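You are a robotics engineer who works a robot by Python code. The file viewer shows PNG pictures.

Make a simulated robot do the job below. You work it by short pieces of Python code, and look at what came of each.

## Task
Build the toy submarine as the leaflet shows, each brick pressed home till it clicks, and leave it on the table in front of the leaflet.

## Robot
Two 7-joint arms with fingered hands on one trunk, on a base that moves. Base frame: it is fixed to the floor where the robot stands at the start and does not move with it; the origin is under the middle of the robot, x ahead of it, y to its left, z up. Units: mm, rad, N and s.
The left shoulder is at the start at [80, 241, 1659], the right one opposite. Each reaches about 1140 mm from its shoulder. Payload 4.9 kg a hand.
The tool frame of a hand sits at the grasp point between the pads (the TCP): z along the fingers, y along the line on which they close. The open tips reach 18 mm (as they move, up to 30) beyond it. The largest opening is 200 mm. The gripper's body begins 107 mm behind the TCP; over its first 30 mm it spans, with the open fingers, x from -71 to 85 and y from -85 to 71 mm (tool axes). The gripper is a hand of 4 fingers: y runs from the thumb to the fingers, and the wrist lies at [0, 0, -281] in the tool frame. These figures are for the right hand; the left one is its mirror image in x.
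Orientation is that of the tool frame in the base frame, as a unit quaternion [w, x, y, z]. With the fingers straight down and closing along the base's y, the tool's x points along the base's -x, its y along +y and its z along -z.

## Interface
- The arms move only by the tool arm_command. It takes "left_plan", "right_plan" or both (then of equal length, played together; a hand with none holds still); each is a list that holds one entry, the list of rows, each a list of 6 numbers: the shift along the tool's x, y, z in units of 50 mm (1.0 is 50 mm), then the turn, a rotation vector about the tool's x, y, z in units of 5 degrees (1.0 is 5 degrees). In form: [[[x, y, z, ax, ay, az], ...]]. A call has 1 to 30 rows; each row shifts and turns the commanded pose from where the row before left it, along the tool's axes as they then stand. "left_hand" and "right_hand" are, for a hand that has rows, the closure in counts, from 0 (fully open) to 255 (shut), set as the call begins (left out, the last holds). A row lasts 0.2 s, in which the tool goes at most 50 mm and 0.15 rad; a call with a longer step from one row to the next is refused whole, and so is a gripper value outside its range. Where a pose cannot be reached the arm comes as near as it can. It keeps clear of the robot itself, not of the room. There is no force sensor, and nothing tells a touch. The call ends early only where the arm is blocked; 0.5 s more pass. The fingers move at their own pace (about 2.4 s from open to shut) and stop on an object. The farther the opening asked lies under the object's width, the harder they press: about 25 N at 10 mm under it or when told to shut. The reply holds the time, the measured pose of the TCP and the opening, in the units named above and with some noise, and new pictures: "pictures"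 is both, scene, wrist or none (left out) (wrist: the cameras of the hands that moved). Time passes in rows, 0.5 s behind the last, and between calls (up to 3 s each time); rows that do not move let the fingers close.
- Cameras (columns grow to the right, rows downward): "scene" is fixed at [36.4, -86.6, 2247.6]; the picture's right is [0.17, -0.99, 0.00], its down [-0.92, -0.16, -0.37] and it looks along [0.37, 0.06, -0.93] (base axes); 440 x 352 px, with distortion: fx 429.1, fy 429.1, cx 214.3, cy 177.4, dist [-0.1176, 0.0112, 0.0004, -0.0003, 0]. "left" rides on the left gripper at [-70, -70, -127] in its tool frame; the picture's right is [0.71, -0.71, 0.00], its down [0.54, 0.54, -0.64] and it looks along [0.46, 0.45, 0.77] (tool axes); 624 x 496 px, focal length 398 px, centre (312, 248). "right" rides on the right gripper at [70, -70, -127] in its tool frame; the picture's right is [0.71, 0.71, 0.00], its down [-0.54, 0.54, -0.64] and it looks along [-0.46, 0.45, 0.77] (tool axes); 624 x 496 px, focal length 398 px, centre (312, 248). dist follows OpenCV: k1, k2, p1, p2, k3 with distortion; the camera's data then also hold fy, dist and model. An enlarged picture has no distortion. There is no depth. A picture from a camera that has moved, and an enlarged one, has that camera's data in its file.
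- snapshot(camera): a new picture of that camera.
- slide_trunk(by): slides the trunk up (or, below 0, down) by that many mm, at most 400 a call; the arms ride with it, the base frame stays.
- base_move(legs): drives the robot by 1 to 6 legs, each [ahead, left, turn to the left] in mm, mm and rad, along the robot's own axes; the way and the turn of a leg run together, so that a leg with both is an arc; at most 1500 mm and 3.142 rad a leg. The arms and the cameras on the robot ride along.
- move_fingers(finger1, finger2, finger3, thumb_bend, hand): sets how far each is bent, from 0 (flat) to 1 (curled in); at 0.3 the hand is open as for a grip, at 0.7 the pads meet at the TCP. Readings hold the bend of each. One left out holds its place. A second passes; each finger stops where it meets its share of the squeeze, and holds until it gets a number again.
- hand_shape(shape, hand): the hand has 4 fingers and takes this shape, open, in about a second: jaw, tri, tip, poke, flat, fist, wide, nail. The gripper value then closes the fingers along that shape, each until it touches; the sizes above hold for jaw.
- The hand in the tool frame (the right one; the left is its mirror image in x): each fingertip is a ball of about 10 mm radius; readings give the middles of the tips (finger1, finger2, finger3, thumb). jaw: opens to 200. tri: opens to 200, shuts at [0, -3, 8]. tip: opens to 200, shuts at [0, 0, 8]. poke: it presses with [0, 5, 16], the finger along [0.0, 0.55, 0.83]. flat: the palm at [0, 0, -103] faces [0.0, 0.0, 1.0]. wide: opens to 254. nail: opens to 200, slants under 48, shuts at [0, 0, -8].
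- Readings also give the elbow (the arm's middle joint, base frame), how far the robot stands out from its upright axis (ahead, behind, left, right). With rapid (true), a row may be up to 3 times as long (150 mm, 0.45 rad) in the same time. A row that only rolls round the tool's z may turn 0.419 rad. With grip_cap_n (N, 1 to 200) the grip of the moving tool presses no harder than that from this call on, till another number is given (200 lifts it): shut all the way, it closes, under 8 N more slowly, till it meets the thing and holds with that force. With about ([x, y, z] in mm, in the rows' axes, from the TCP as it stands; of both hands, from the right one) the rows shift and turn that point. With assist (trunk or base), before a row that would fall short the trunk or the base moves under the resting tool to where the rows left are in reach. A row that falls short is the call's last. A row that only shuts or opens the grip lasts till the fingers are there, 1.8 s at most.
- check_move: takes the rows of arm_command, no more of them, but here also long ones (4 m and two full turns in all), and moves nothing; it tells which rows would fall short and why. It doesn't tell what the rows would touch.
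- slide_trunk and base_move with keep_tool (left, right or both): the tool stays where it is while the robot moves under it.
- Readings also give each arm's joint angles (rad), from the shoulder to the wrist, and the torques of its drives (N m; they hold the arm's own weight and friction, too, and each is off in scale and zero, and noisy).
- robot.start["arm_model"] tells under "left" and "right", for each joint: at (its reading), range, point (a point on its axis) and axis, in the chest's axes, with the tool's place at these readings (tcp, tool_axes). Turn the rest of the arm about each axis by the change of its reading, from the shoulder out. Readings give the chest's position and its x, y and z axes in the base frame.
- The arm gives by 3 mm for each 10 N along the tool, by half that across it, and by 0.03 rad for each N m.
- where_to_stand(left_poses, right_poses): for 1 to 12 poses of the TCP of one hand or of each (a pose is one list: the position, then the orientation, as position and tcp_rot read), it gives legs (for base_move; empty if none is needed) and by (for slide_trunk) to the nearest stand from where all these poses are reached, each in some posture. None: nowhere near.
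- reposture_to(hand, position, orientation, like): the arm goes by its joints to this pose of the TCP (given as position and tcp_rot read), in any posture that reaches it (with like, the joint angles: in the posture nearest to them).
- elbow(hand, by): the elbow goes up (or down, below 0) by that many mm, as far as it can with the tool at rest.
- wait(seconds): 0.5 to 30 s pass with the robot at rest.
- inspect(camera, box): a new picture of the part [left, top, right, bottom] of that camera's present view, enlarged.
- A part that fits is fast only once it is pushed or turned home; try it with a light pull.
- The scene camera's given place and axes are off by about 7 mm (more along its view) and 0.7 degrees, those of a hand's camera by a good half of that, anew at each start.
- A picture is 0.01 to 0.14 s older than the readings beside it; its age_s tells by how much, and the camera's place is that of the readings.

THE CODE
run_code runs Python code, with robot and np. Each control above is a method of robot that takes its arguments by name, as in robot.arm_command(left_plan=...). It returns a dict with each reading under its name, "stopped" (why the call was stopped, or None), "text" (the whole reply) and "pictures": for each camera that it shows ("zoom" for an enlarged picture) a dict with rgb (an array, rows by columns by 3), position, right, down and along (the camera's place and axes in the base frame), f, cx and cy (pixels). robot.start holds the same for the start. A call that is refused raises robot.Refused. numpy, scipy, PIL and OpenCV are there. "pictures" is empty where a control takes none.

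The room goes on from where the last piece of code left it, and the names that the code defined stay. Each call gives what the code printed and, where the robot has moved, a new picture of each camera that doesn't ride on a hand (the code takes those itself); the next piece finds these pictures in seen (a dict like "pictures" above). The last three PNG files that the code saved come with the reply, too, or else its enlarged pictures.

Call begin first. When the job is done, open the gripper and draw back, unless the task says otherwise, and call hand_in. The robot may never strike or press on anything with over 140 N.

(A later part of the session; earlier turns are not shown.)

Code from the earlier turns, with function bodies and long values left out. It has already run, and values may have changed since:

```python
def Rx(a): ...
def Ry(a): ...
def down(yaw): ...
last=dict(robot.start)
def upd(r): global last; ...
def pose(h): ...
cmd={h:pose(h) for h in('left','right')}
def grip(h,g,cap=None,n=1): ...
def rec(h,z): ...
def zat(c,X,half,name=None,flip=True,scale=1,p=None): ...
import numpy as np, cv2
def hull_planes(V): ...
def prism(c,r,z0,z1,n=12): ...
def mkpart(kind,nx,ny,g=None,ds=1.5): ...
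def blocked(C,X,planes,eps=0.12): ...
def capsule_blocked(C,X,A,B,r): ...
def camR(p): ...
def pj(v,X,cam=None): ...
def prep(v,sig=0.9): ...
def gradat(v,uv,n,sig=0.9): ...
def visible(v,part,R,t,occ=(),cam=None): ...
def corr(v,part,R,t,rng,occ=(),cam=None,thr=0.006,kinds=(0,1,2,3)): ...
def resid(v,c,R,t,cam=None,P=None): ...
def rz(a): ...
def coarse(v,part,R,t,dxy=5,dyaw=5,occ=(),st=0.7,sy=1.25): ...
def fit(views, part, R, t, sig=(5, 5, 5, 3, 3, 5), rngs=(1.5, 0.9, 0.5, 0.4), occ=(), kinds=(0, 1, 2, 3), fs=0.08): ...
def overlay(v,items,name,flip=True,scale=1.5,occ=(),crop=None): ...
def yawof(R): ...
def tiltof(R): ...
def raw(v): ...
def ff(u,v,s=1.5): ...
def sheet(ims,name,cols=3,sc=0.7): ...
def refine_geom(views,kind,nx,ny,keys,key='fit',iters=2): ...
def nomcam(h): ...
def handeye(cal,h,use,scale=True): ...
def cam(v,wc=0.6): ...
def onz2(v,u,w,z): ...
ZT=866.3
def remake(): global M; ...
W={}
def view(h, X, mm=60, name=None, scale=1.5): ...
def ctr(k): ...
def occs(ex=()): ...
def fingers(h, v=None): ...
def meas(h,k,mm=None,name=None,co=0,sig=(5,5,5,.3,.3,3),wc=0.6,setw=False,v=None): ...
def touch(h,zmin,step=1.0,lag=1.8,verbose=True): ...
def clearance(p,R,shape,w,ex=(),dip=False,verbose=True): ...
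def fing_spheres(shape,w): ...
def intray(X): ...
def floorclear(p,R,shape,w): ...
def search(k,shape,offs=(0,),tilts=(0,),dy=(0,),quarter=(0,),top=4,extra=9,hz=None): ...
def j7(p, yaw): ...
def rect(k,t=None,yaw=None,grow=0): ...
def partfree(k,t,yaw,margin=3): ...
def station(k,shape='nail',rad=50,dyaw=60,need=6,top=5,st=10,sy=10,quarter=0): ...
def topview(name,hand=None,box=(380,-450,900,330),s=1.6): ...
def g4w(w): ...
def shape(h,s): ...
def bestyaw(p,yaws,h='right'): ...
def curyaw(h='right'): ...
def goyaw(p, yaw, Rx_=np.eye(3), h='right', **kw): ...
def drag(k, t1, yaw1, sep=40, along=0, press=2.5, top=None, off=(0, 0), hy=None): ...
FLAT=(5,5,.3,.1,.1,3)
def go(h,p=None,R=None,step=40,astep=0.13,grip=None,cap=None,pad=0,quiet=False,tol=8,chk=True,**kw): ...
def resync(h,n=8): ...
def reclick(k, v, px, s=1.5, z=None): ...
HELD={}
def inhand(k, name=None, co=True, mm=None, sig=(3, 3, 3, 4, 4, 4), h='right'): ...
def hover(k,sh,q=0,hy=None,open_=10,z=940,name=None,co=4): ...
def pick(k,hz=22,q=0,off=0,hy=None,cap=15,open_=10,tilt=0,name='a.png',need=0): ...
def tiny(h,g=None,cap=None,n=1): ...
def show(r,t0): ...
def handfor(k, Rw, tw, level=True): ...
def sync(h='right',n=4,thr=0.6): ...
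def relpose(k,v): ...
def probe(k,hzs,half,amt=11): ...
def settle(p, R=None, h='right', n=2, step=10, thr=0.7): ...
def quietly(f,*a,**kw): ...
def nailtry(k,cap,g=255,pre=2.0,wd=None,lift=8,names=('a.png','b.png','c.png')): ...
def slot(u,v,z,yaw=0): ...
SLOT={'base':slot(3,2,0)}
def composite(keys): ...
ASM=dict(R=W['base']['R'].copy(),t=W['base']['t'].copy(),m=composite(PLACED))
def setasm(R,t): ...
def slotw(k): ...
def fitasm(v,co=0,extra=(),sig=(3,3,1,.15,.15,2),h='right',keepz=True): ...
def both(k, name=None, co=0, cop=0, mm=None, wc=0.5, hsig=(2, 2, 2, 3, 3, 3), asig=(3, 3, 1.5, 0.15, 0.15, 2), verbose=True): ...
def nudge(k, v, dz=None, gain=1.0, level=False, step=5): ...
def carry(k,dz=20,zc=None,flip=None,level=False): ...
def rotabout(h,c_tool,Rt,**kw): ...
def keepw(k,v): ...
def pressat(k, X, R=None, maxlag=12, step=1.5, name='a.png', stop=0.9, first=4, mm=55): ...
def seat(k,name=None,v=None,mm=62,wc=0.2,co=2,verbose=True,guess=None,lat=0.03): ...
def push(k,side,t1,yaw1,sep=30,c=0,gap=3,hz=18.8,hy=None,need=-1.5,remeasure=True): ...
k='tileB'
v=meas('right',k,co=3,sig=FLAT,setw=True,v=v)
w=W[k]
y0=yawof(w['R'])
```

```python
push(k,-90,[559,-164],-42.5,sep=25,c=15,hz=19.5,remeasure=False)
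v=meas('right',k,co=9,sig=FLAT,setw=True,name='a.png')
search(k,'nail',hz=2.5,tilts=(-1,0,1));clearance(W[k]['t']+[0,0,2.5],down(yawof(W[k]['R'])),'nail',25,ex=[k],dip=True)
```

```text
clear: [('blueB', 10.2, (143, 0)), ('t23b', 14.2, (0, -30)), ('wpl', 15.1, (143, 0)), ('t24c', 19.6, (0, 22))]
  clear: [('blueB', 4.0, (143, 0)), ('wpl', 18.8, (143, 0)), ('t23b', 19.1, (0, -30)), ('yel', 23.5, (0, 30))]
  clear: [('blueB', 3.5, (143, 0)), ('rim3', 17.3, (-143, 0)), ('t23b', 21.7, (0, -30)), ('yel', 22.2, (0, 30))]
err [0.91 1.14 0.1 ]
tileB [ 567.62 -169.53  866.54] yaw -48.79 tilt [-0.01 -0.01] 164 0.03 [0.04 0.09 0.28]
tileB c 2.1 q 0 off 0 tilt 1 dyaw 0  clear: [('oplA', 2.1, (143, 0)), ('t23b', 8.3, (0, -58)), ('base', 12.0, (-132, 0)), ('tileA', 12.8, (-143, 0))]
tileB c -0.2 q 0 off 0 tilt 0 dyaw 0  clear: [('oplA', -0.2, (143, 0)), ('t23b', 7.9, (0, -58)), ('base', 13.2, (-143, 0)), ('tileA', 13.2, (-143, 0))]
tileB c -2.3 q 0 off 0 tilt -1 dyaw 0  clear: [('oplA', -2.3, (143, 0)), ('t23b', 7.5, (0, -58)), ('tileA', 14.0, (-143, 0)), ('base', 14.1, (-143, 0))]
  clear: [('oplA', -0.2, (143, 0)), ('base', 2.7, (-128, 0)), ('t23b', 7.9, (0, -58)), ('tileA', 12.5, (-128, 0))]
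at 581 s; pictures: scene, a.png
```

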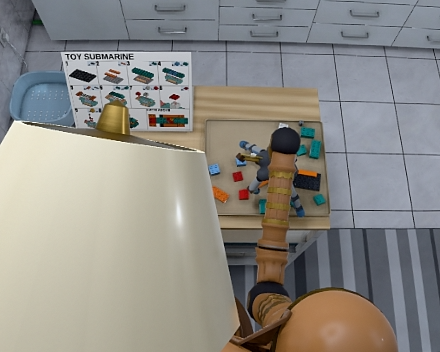

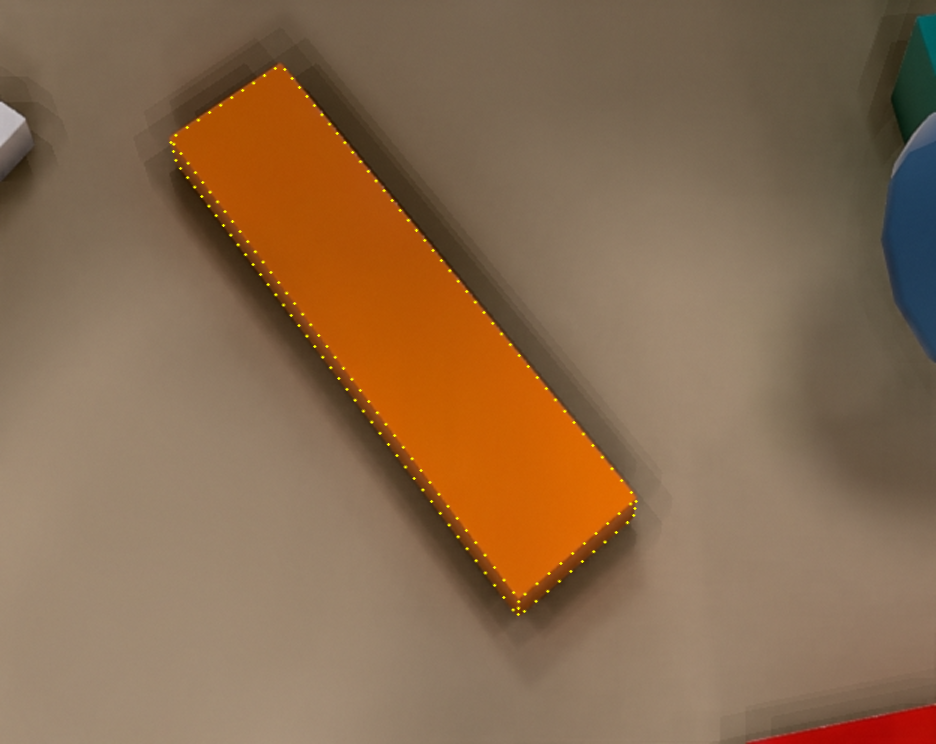

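```python
def nailgrip(k,wc_,cap=2,hz=2.3,dyaw=0,tilt=0,off=0,q=0,hy=None,open_=9,lift=8,names=('a.png','b.png'),need=-0.5,redo=False):
    w=W[k];m=M[w['ty']];rnd=m['kind']=='rplate';wd=(m['ny'] if q%180==0 else m['nx'])*16+open_
    if not redo:
        hy,wd=hover(k,'nail',q,hy,open_);grip('right',g4w(wd),cap=1,n=3)
    else:
        grip('right',g4w(wd),cap=1,n=5);quietly(meas,'right',k,co=4,sig=FLAT,setw=True);cy=curyaw();y=yawof(w['R'])+q;hy=cy if rnd else cy+((y-cy+90)%180-90)
    R=down(hy+dyaw)@Ry(tilt);o=rz(yawof(w['R'])+q)@[off,0,0];p=w['t']+o+[0,0,hz]
    assert clearance(p,R,'nail',wd,ex=[k])>need,'no room'
    settle(p+[0,0,11],R)
    v=quietly(meas,'right',k,co=2,sig=(5,5,.8,.15,.15,3),wc=.3);qq=relpose(k,v);p=cmd['right'][0]+R@qq+o+[0,0,hz];print('hand to part',qq)
    go('right',p,step=3,pad=1,quiet=True)
    v=quietly(meas,'right',k,co=1.5,sig=(5,5,2,.15,.15,3),wc=0);qq=relpose(k,v);print('before',qq);d=R@qq+o+[0,0,hz]
    if abs(d).max()>0.8:
        p=p+d;go('right',p,step=3,pad=1,quiet=True);v=quietly(meas,'right',k,co=1.5,sig=(5,5,2,.15,.15,3),wc=0);print('before',relpose(k,v))
    t0=last['time_s'];show(last,t0)
    r=tiny('right',g4w(wc_),cap,n=3);show(r,t0)
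    for i in range(2):r=upd(robot.wait(seconds=0.7));show(r,t0)
    v=quietly(meas,'right',k,co=2,sig=(5,5,3,3,3,8),name=names[0],wc=0);print('closed',relpose(k,v),tiltof(v['fit'][0]))
    HELD[k]=(v['R0'].T@v['fit'][0],relpose(k,v))
    go('right',p+[0,0,lift],step=3,pad=1,quiet=True);show(last,t0)
    v=inhand(k,names[1]);r=upd(robot.wait(seconds=2));show(r,t0);v=inhand(k,names[1],co=False)
W[k]['t'][2]=ZT
nailgrip(k,6,dyaw=2,tilt=0.5)
```

```text
tileB [ 568.64 -169.03  866.42] yaw -48.76 tilt [ 0.01 -0.01] 129 0.028 [0.12 0.05 0.29]
  clear: [('oplA', 2.7, (143, 0)), ('t23b', 10.4, (0, -58)), ('oplB', 13.1, (-143, 0)), ('slA', 14.7, (-143, 0))]
hand to part [ 0.25 -1.75 12.54]
before [-0.26 -0.51  2.68]
  t 0.0 w 24.9 f2 (21.9 -8.0) th (-21.4 -7.8) f1 (146 -14) z 869.6
  t 1.8 w 10.6 f2 (14.2 -9.4) th (-14.3 -8.1) f1 (138 -6) z 869.9
  t 2.5 w 10.5 f2 (14.2 -9.4) th (-14.3 -8.1) f1 (138 -6) z 870.0
  t 3.2 w 10.5 f2 (14.2 -9.4) th (-14.3 -8.1) f1 (138 -6) z 870.0
closed [-0.35  0.02  3.12] [ 0.49 -0.49]
  t 4.5 w 10.3 f2 (14.2 -9.4) th (-14.3 -8.1) f1 (138 -6) z 876.1
in hand tileB [ 0.19 -0.89  3.17] rel yaw -0.33 tilt(world) [ 5.63 -4.64] z 873.7 {'n': 103, 'med': 0.036, 'sd': array([0.42, 0.07, 0.52, 0.58, 0.74, 0.23])}
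  t 6.5 w 6.9 f2 (12.6 -8.2) th (-13.0 -7.9) f1 (146 -13) z 876.2
in hand tileB [ 1.67 -1.24  2.7 ] rel yaw 1.41 tilt(world) [ 6.77 -1.17] z 874.2 {'n': 69, 'med': 0.036, 'sd': array([0.56, 0.09, 0.73, 1.19, 1.38, 0.39])}
at 597 s; pictures: scene, a.png, b.png
```

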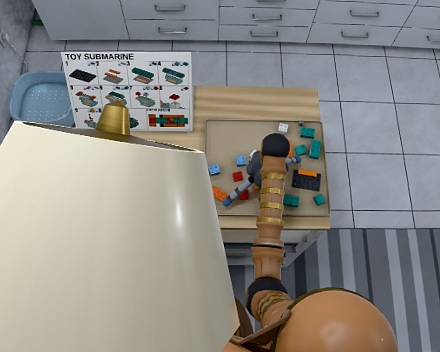

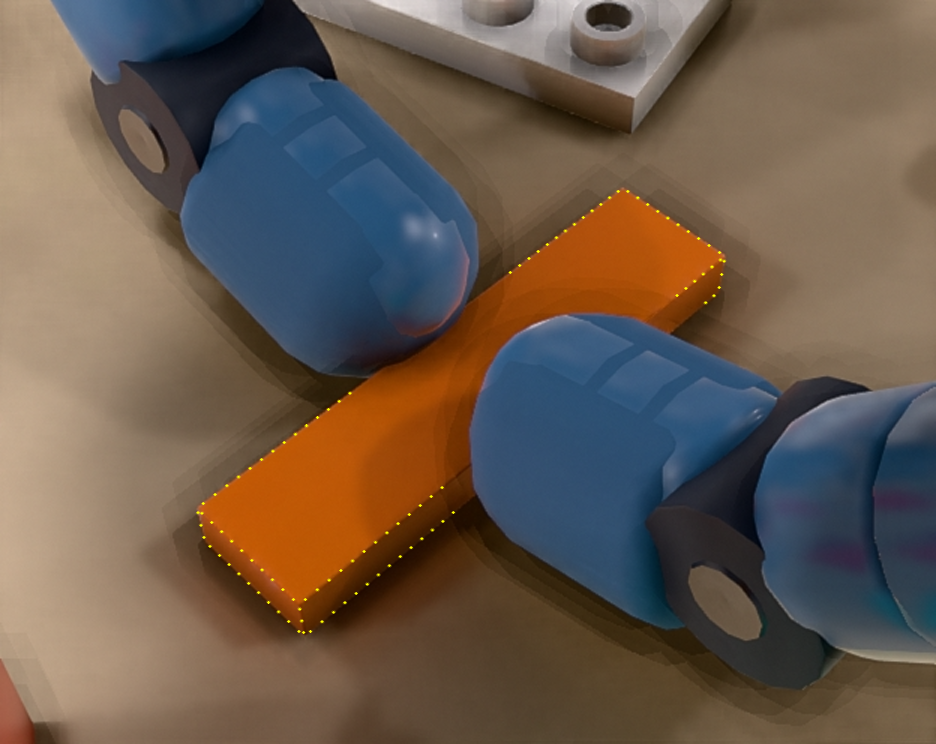

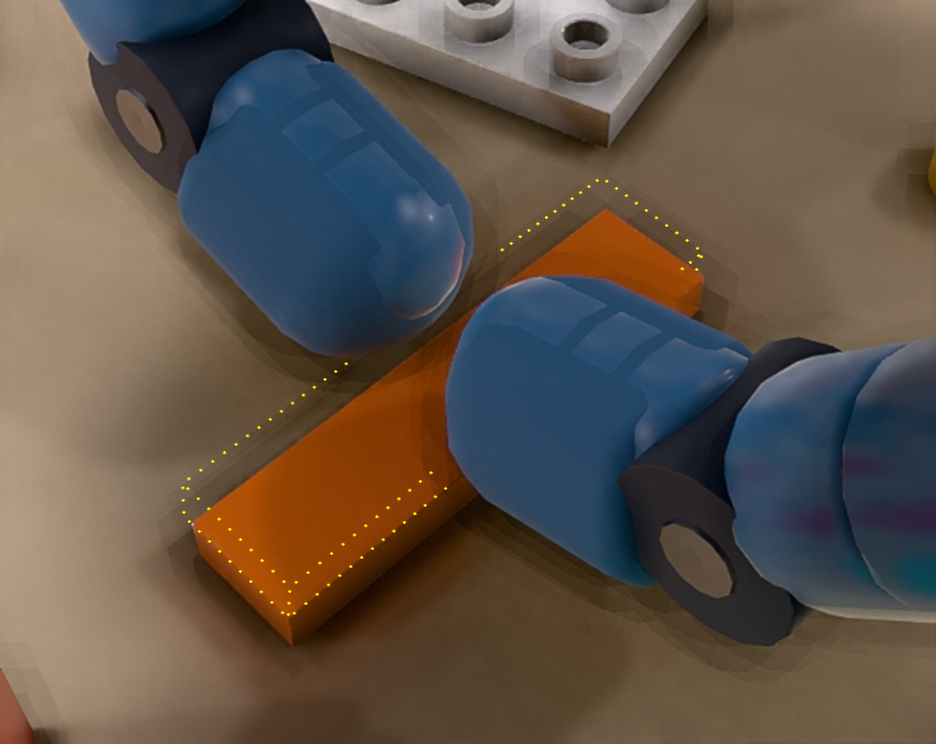

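```python
HELD.clear()
nailgrip(k,5,cap=3,hz=4.2,dyaw=1.5,tilt=0.5,redo=True)
z=view('left',cmd['right'][0],45,'c.png')
```

```text
clear: [('oplA', 6.9, (143, 0)), ('t23b', 11.2, (0, -58)), ('oplB', 13.3, (-143, 0)), ('slA', 14.7, (-143, 0))]
hand to part [-0.08  0.96 16.06]
before [-0.21 -0.01  3.46]
  t 0.0 w 24.9 f2 (22.9 -7.6) th (-23.2 -7.7) f1 (146 -13) z 870.6
  t 1.7 w 5.8 f2 (10.8 -9.2) th (-11.5 -7.8) f1 (144 -11) z 870.9
  t 2.4 w 5.8 f2 (12.4 -7.5) th (-11.5 -7.8) f1 (146 -13) z 870.6
  t 3.1 w 5.9 f2 (12.8 -8.3) th (-11.5 -7.8) f1 (146 -13) z 870.6
closed [-0.31 -1.9   4.12] [ 0.11 -0.17]
  t 4.2 w 5.8 f2 (12.8 -8.3) th (-11.5 -7.8) f1 (146 -13) z 878.8
in hand tileB [-0.01 -2.27  4.5 ] rel yaw 0.30 tilt(world) [-0.66  1.83] z 873.8 {'n': 94, 'med': 0.044, 'sd': array([0.43, 0.07, 0.56, 0.5 , 0.67, 0.27])}
  t 6.2 w 5.8 f2 (12.8 -8.3) th (-11.5 -7.8) f1 (146 -13) z 878.8
in hand tileB [ 0.02 -2.3   4.46] rel yaw 0.31 tilt(world) [-0.6   1.79] z 873.9 {'n': 94, 'med': 0.034, 'sd': array([0.42, 0.07, 0.55, 0.52, 0.66, 0.25])}
at 607 s; pictures: scene, a.png, b.png, c.png
```

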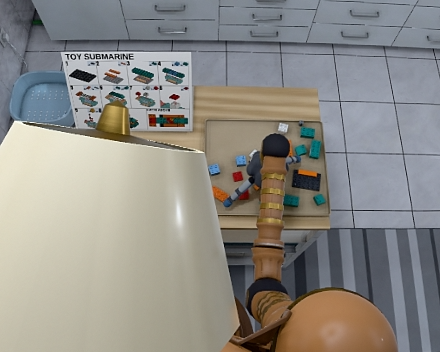

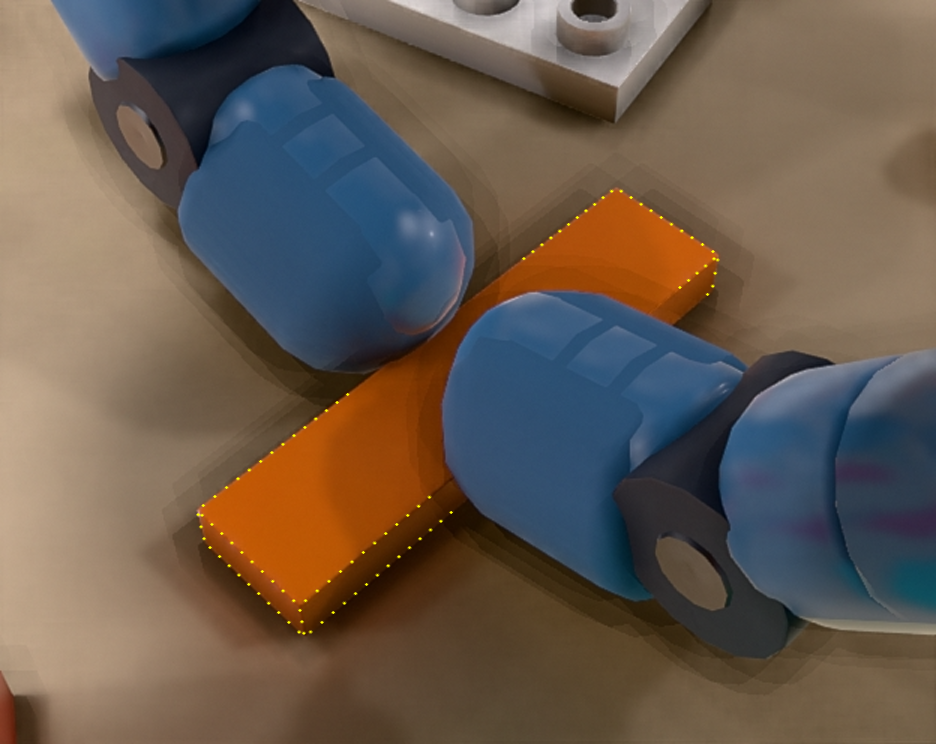

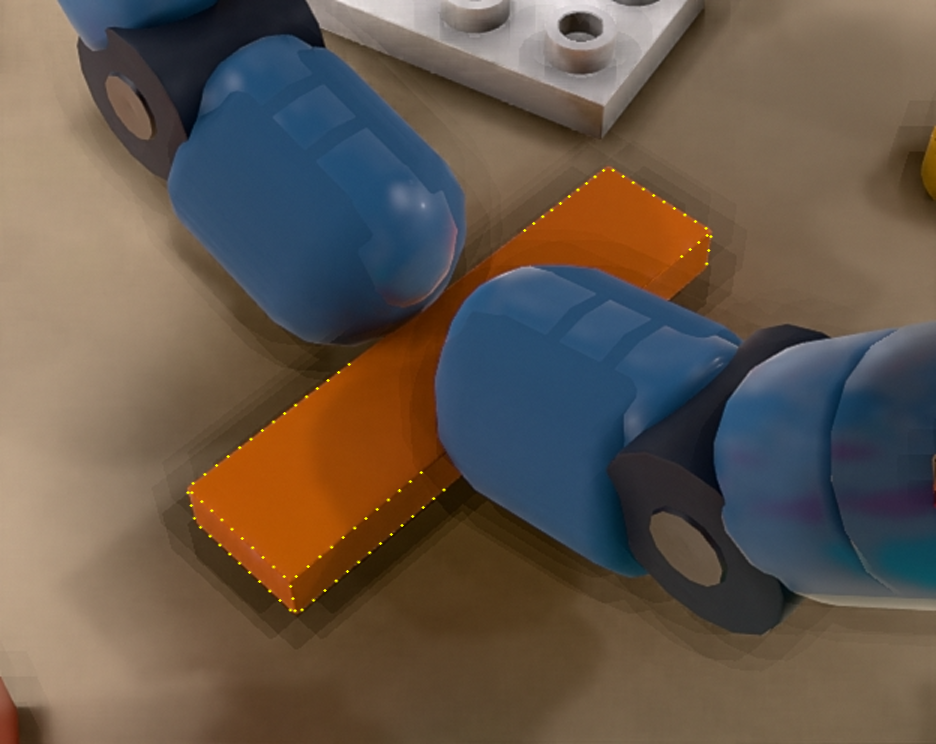

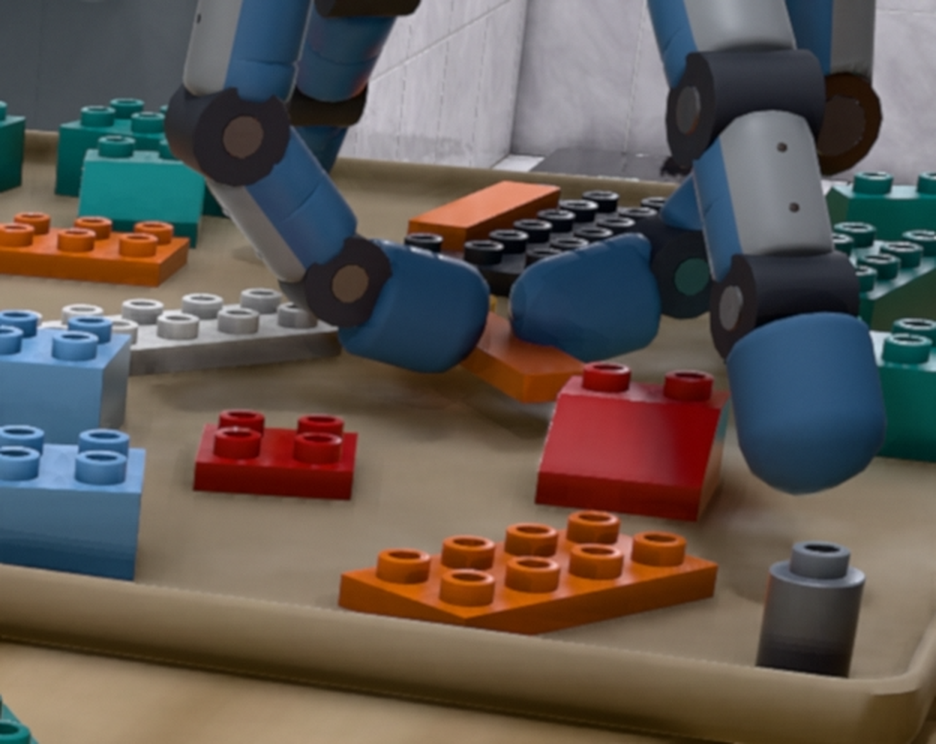

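```python
SLOT['tileB']=slot(3,3.5,6.4)
p=cmd['right'][0];go('right',p+[0,0,25],step=8,quiet=True)
carry(k,16)
v=both(k,co=3,cop=1.4)
nudge(k,v,7);v=both(k)
for i in range(3):
    if np.hypot(*v['e'][:2])<0.55 and abs(v['ey'])<0.5:break
    nudge(k,v,6.5,gain=0.8);v=both(k)
v=both(k,'a.png')
```

```text
clear: [('t24c', 10.8, (0, -48)), ('wpl', 15.1, (128, 0)), ('slB', 18.3, (0, -33)), ('yel', 29.9, (128, 0))]
z 893.0/893.3 e [ 2.39  1.38 16.6 ] yaw 0.77 tilt [ 1.66 -1.18] | hand [ 0.46 -2.64  3.67] 93 0.051 | asm [ 609.01 -319.41  866.33] 91.12 [-0.02  0.07] 505 0.047
z 883.4/883.4 e [0.28 0.2  7.44] yaw -0.41 tilt [ 2.52 -0.96] | hand [ 0.55 -2.89  3.23] 94 0.036 | asm [ 609.28 -319.58  866.36] 91.15 [-0.06  0.05] 541 0.054
z 883.4/883.4 e [0.31 0.24 7.52] yaw -0.40 tilt [ 2.53 -1.01] | hand [ 0.59 -2.93  3.17] 95 0.036 | asm [ 609.29 -319.58  866.35] 91.15 [-0.06  0.04] 540 0.054
at 615 s; pictures: scene, a.png
```

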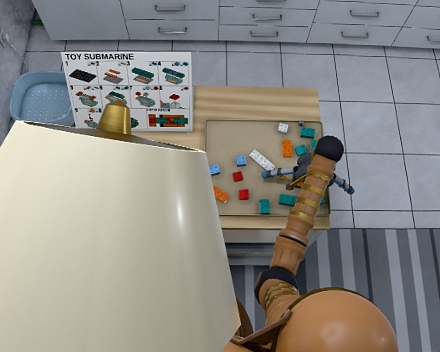

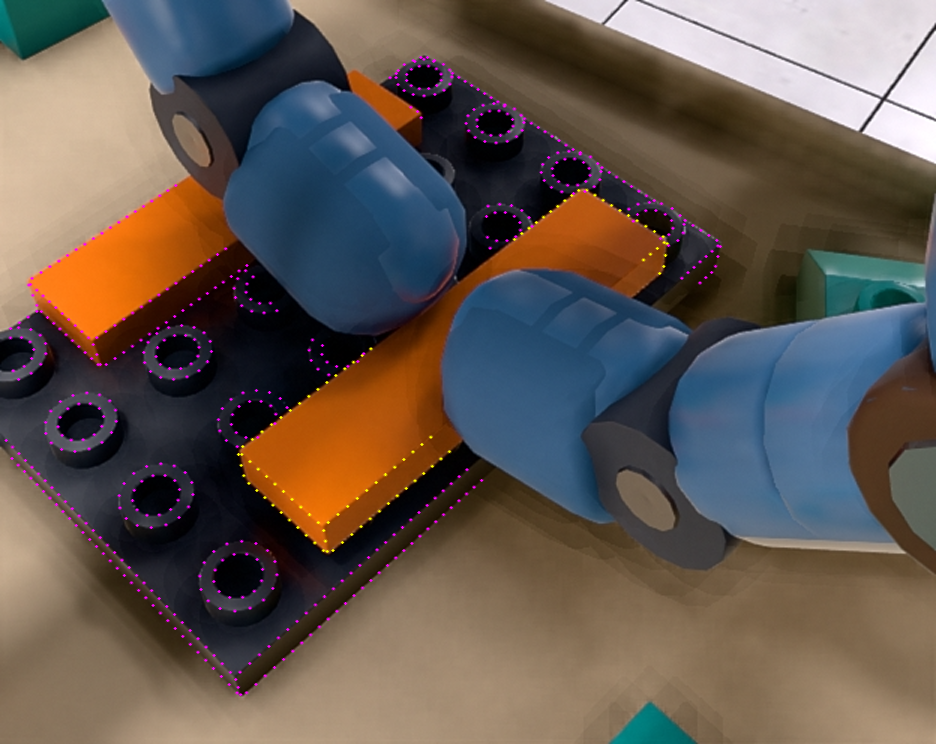

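```python
def descend(k,n,step=1.3,until=1.5,name='a.png',maxlag=5,**kw):
    for i in range(n):
        go('right',cmd['right'][0]-[0,0,step],quiet=True,pad=1);v=both(k,name,wc=0.15,cop=1.4,co=1.5,**kw)
        if v['e'][2]<until or pose('right')[0][2]-cmd['right'][0][2]>maxlag:break
    return v
v=descend(k,7,until=2.6,maxlag=3)
z=view('left',ASM['t']+[0,0,10],60,'c.png')
```

```text
z 882.1/882.2 e [0.41 0.31 5.86] yaw -0.40 tilt [ 2.69 -0.96] | hand [ 0.53 -2.9   3.23] 96 0.037 | asm [ 609.73 -319.23  866.21] 91.14 [-0.08  0.12] 551 0.048
z 880.8/880.4 e [0.92 0.93 5.44] yaw 0.49 tilt [ 0.36 -0.92] | hand [ 0.28 -2.72  2.66] 97 0.029 | asm [ 609.43 -319.84  865.86] 91.36 [-0.1   0.07] 551 0.05
z 879.5/879.5 e [0.84 0.83 5.08] yaw 0.50 tilt [-2.95 -1.09] | hand [ 0.34 -2.54  2.07] 97 0.031 | asm [ 610.34 -319.01  865.85] 91.17 [-0.07  0.08] 553 0.049
z 878.2/877.4 e [0.86 0.82 4.83] yaw 0.47 tilt [-6.94 -1.1 ] | hand [ 0.24 -1.98  1.18] 97 0.03 | asm [ 610.79 -320.15  865.69] 91.05 [-0.1   0.11] 558 0.054
z 876.9/876.1 e [0.9  0.82 4.68] yaw 0.56 tilt [-10.32  -1.3 ] | hand [ 0.59 -2.13  0.27] 99 0.034 | asm [ 610.62 -319.23  865.57] 91.09 [-0.08  0.11] 557 0.052
z 875.6/876.9 e [0.9  1.14 4.11] yaw 0.51 tilt [-17.08  -1.04] | hand [ 0.32 -1.7  -0.41] 99 0.041 | asm [ 611.19 -319.77  866.09] 91.07 [-0.04  0.11] 556 0.053
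z 874.3/875.9 e [0.91 1.11 4.1 ] yaw 0.50 tilt [-17.88  -1.06] | hand [ 0.2  -1.47 -1.04] 101 0.035 | asm [ 611.06 -319.76  866.17] 91.04 [-0.03  0.08] 551 0.054
at 619 s; pictures: scene, a.png, c.png
```

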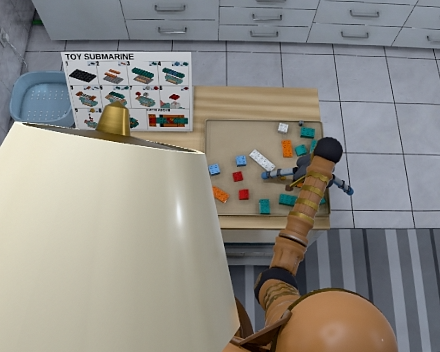

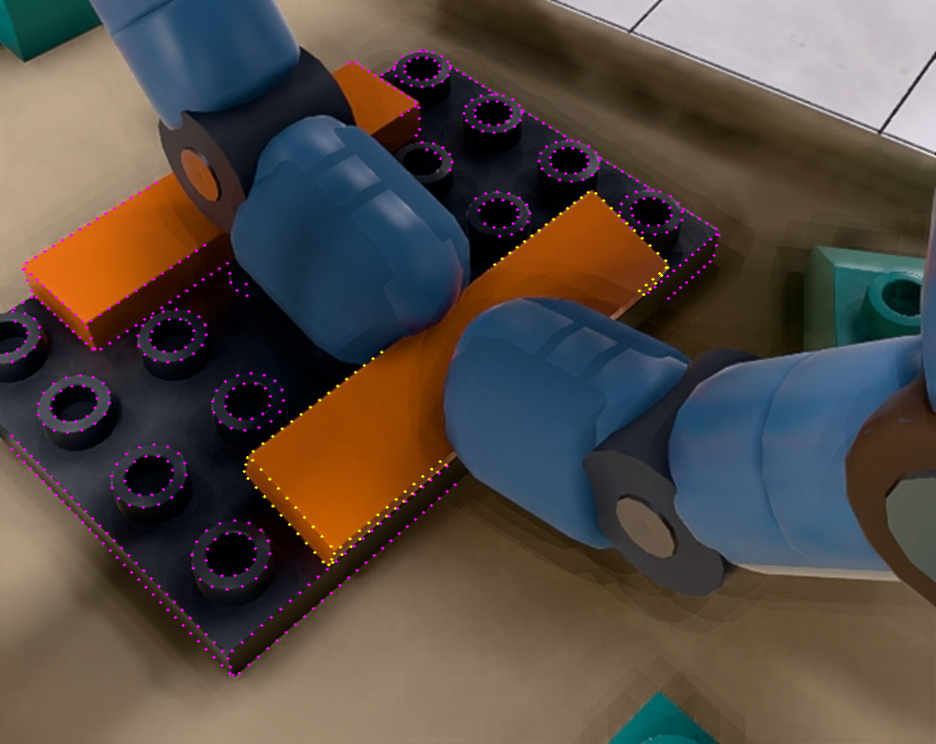

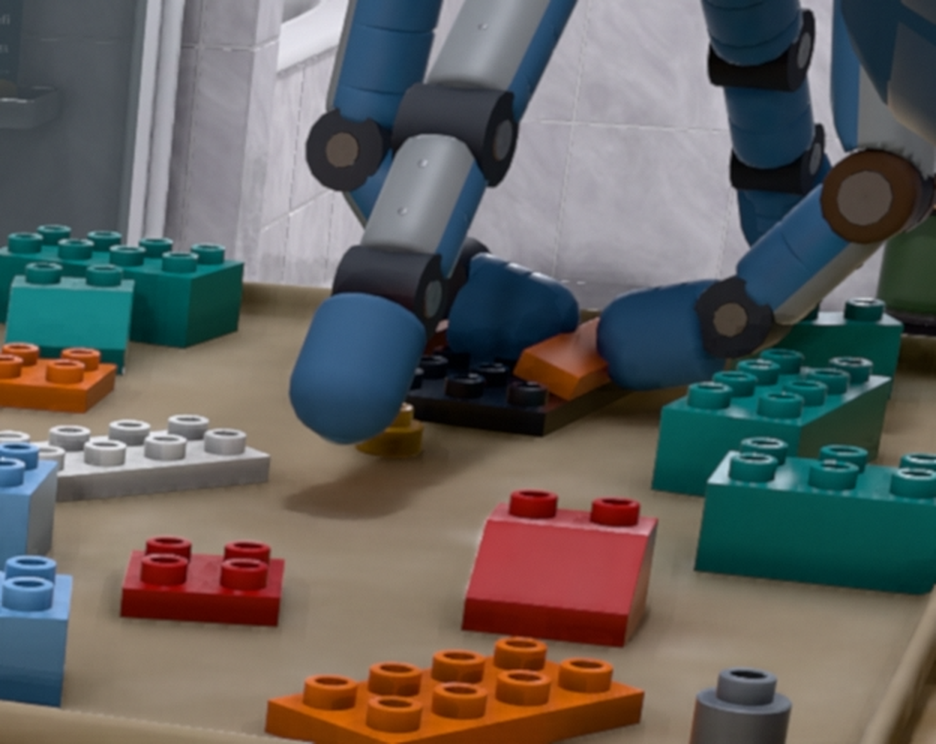

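```python
for i in range(4):
    go('right',cmd['right'][0]+[0,0,1.8],quiet=True,pad=1);v=both(k,wc=0.15,cop=1.4,co=1.5,hsig=(2,2,2,8,8,3))
    if abs(v['tl'][0])<3.5:break
t0=last['time_s']
r=tiny('right',255,2,n=3);show(r,t0);r=upd(robot.wait(seconds=1));show(r,t0)
v=both(k,'a.png',wc=0.15,cop=2.1,co=2.5,hsig=(2,2,2,8,8,3))
z=view('left',ASM['t']+[0,0,10],60,'c.png')
```

```text
z 876.1/875.9 e [1.11 1.21 4.42] yaw 0.64 tilt [-18.73  -1.33] | hand [ 0.35 -1.87 -0.68] 101 0.038 | asm [ 611.86 -320.56  865.48] 91.01 [-0.04  0.02] 560 0.054
z 877.9/876.9 e [0.98 2.13 4.54] yaw 0.84 tilt [-19.94  -1.54] | hand [ 0.49 -2.41  0.26] 102 0.04 | asm [ 611.75 -320.15  865.81] 91.09 [-0.01  0.05] 540 0.052
z 879.7/879.0 e [1.04 0.92 5.22] yaw 0.67 tilt [-13.84  -0.76] | hand [-0.33 -3.08  1.53] 96 0.04 | asm [ 609.31 -319.78  866.78] 91.26 [0.   0.06] 562 0.051
z 881.5/880.6 e [1.06 0.94 5.28] yaw 0.62 tilt [-13.41  -0.75] | hand [ 0.01 -2.8   3.53] 94 0.045 | asm [ 609.94 -320.38  866.06] 91.40 [-0.09  0.06] 548 0.047
  t 1.3 w 0.0 f2 (9.5 -7.9) th (-8.2 -8.3) f1 (138 -6) z 882.2
  t 2.3 w 0.0 f2 (9.5 -7.9) th (-8.2 -8.3) f1 (136 -6) z 882.2
z 881.5/882.2 e [ 1.21 -1.38  5.74] yaw 4.92 tilt [-15.32  -1.72] | hand [ 0.08 -4.58  3.79] 74 0.131 | asm [ 605.85 -320.49  866.56] 90.35 [-0.06  0.06] 556 0.052
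at 626 s; pictures: scene, a.png, c.png
```

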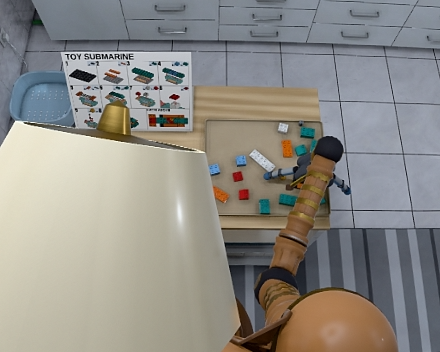

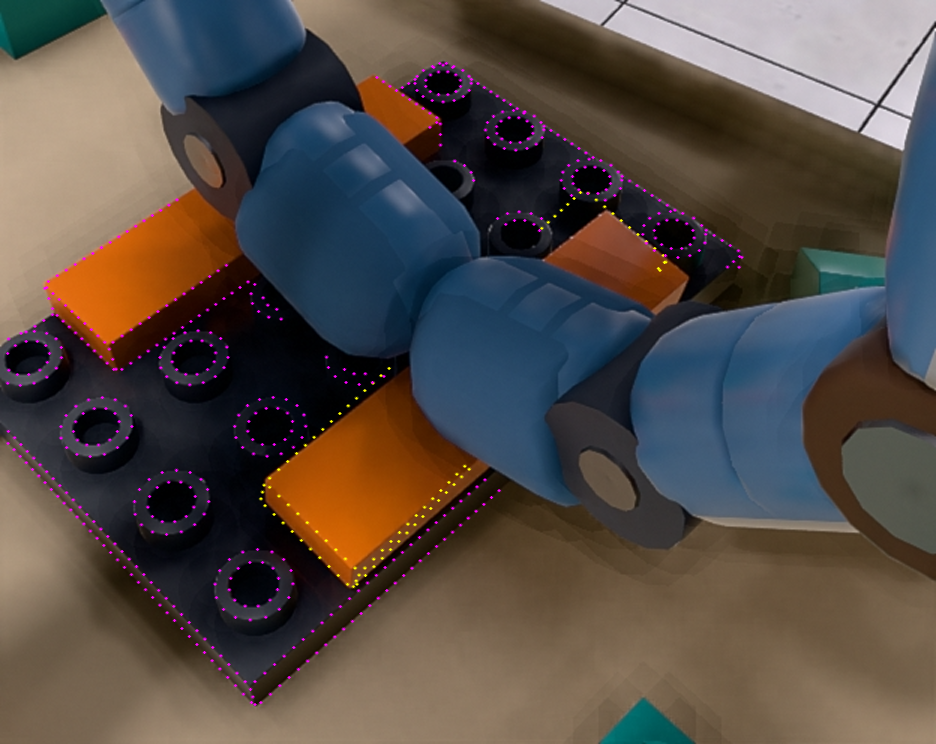

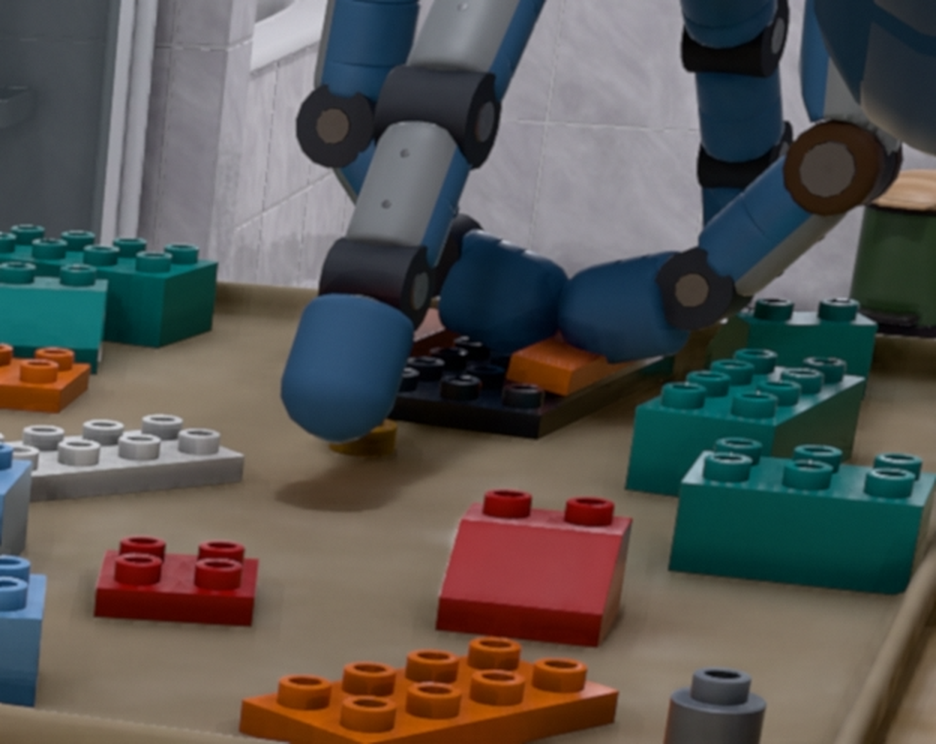

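```python
def seat2(k,name=None,v=None,mm=62,wc=0.1,co=2,rolls=(0,-8,-16,8),gs=(1,3.5),lat=1.0):
    m=M[W[k]['ty']];v=cam(v or view('right',slotw(k)[1]+[0,0,m['h']/2],mm),wc)
    Rs,ts=slotw(k);Ra,ta,i2=fitasm(v,co,[('p',m,Rs,ts+[0,0,2])],(3,3,2,.15,.15,2));am=ASM['m']
    Rs,ts=Ra@SLOT[k][0],ta+Ra@SLOT[k][1];oc=fingers(v['h'],v)+[('p',am,Ra,ta)];best=None
    for g in gs:
      for ro in rolls:
        Rw,tw,i1=fit([v],m,Ra@Rx(ro)@SLOT[k][0],ts+[0,0,g],sig=(lat,lat,3,5,5,2),occ=oc,rngs=(2,1.5,1,.6,.4))
        sc=i1['n']/(1+12*i1['med'])
        if best is None or sc>best[0]:best=(sc,Rw,tw,i1)
    _,Rw,tw,i1=best;e=Ra.T@(tw-ts);Rr=Ra.T@Rw@SLOT[k][0].T
    print(k,'z %.1f/%.1f'%(cmd['right'][0][2],pose('right')[0][2]),'e',e,'yaw %.2f'%yawof(Rr),'tilt',tiltof(Rr),i1['n'],i1['med'],'| hand',v['R0'].T@(tw-v['P0']),'| asm',ta,'%.2f'%yawof(Ra),tiltof(Ra),i2['n'],i2['med'])
    if name:overlay(v,[(m,Rw,tw),(am,Ra,ta)],name,occ=oc+[('p',m,Rw,tw)])
    v['e']=e;v['tl']=tiltof(Rr);v['fit']=(Rw,tw);return v
v=seat2(k,'b.png',lat=0.3)
for i in range(3):
    go('right',cmd['right'][0]-[0,0,1.5],quiet=True,pad=1);v=seat2(k,'a.png',lat=0.3)
```

```text
tileB z 881.5/882.2 e [0.17 0.1  3.4 ] yaw 0.17 tilt [-8.24  0.25] 83 0.051 | hand [-0.96 -6.04  6.12] | asm [ 605.87 -320.42  866.62] 90.35 [-0.08  0.06] 549 0.048
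tileB z 880.0/880.3 e [-0.11  0.09  1.16] yaw 0.70 tilt [ 2.51 -1.77] 58 0.056 | hand [-0.97 -4.77  6.02] | asm [ 606.37 -319.68  867.08] 91.48 [-0.03  0.  ] 351 0.066
tileB z 878.5/879.1 e [-0.14  0.14  1.87] yaw 0.01 tilt [ 0.95 -0.08] 61 0.087 | hand [-0.76 -8.31  4.15] | asm [ 603.92 -319.38  867.11] 92.05 [-0.01 -0.02] 365 0.065
tileB z 877.0/877.7 e [-0.07 -0.07  2.71] yaw 2.69 tilt [-19.33  -3.62] 68 0.147 | hand [-0.24 -9.6   2.32] | asm [ 602.46 -319.16  866.18] 90.52 [0.05 0.01] 302 0.153
at 628 s; pictures: scene, b.png, a.png
```

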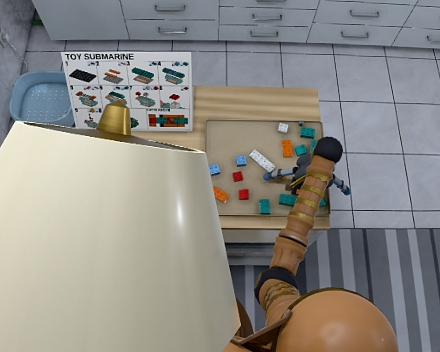

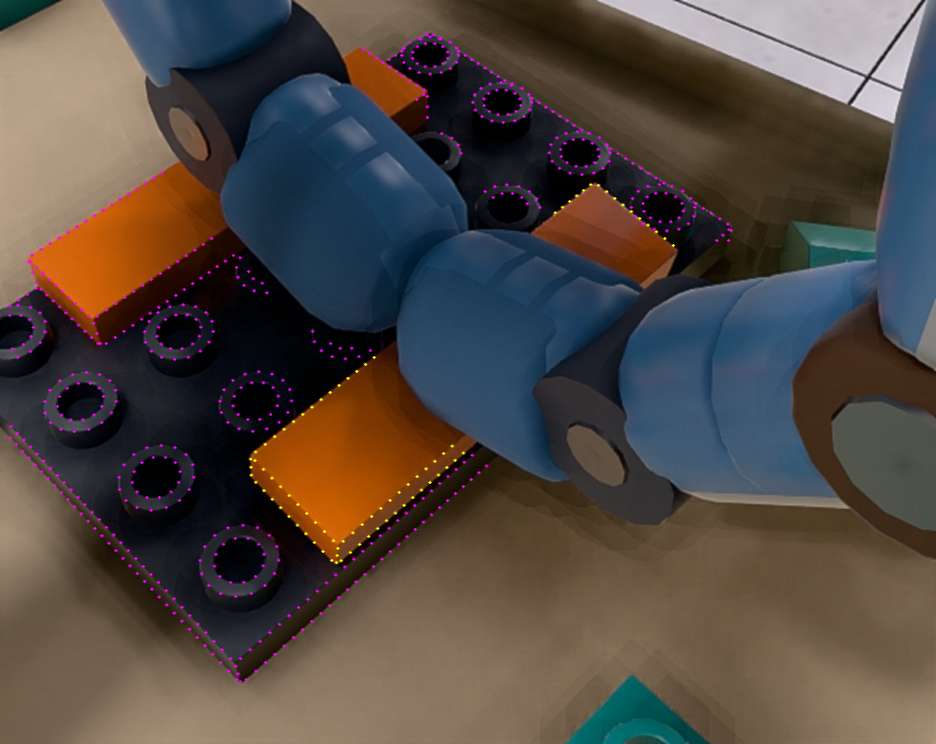

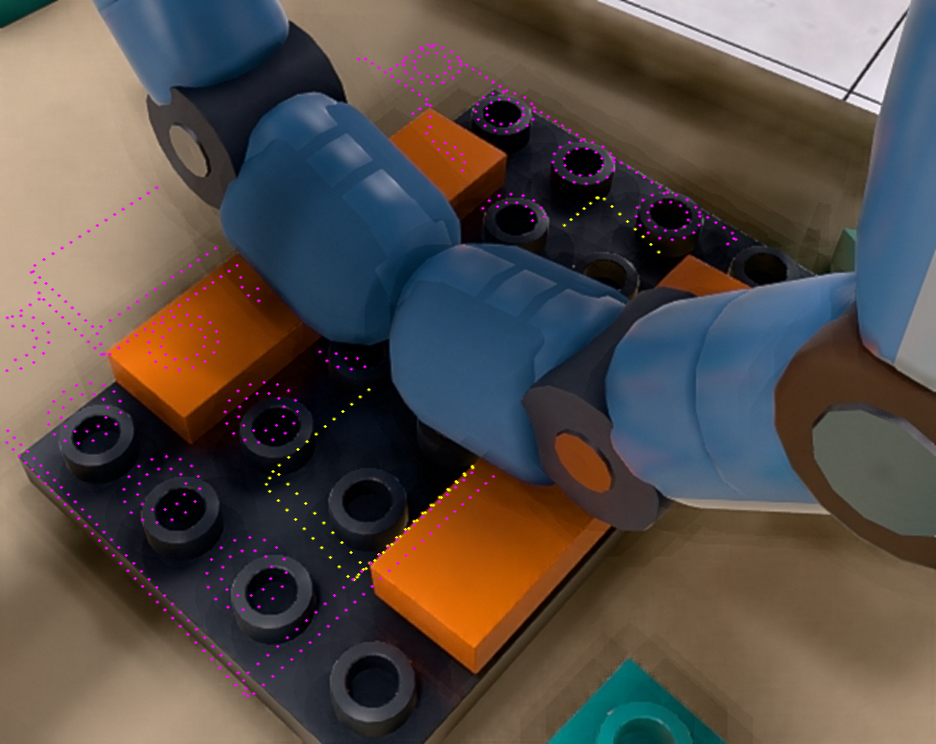

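```python
HELD.clear()
p=cmd['right'][0];go('right',p+[0,0,10],step=4,quiet=True)
setasm(ASM['R'],ASM['t']+[-16,0,0])
go('right',[590,-320,950],step=15,grip=g4w(100),pad=6,quiet=True)
v=view('right',ASM['t']+[0,0,8],70,'b.png');print(fitasm(v,co=7))
v=seat2(k,'a.png',lat=0.05)
z=view('left',ASM['t']+[0,0,10],60,'c.png')
```

```text
(array([[-0.06, -1.  ,  0.  ],
       [ 1.  , -0.06,  0.  ],
       [-0.  ,  0.  ,  1.  ]]), array([ 584.4 , -319.85,  867.  ]), {'n': 835, 'med': 0.052, 'sd': array([0.04, 0.04, 0.11, 0.08, 0.1 , 0.03])})
tileB z 950.0/950.4 e [0.   0.01 9.71] yaw -1.29 tilt [-13.39   5.47] 117 0.016 | hand [ -1.2  -29.57  67.09] | asm [ 584.33 -319.76  867.35] 93.20 [0.02 0.08] 745 0.04
at 631 s; pictures: scene, b.png, a.png, c.png
```

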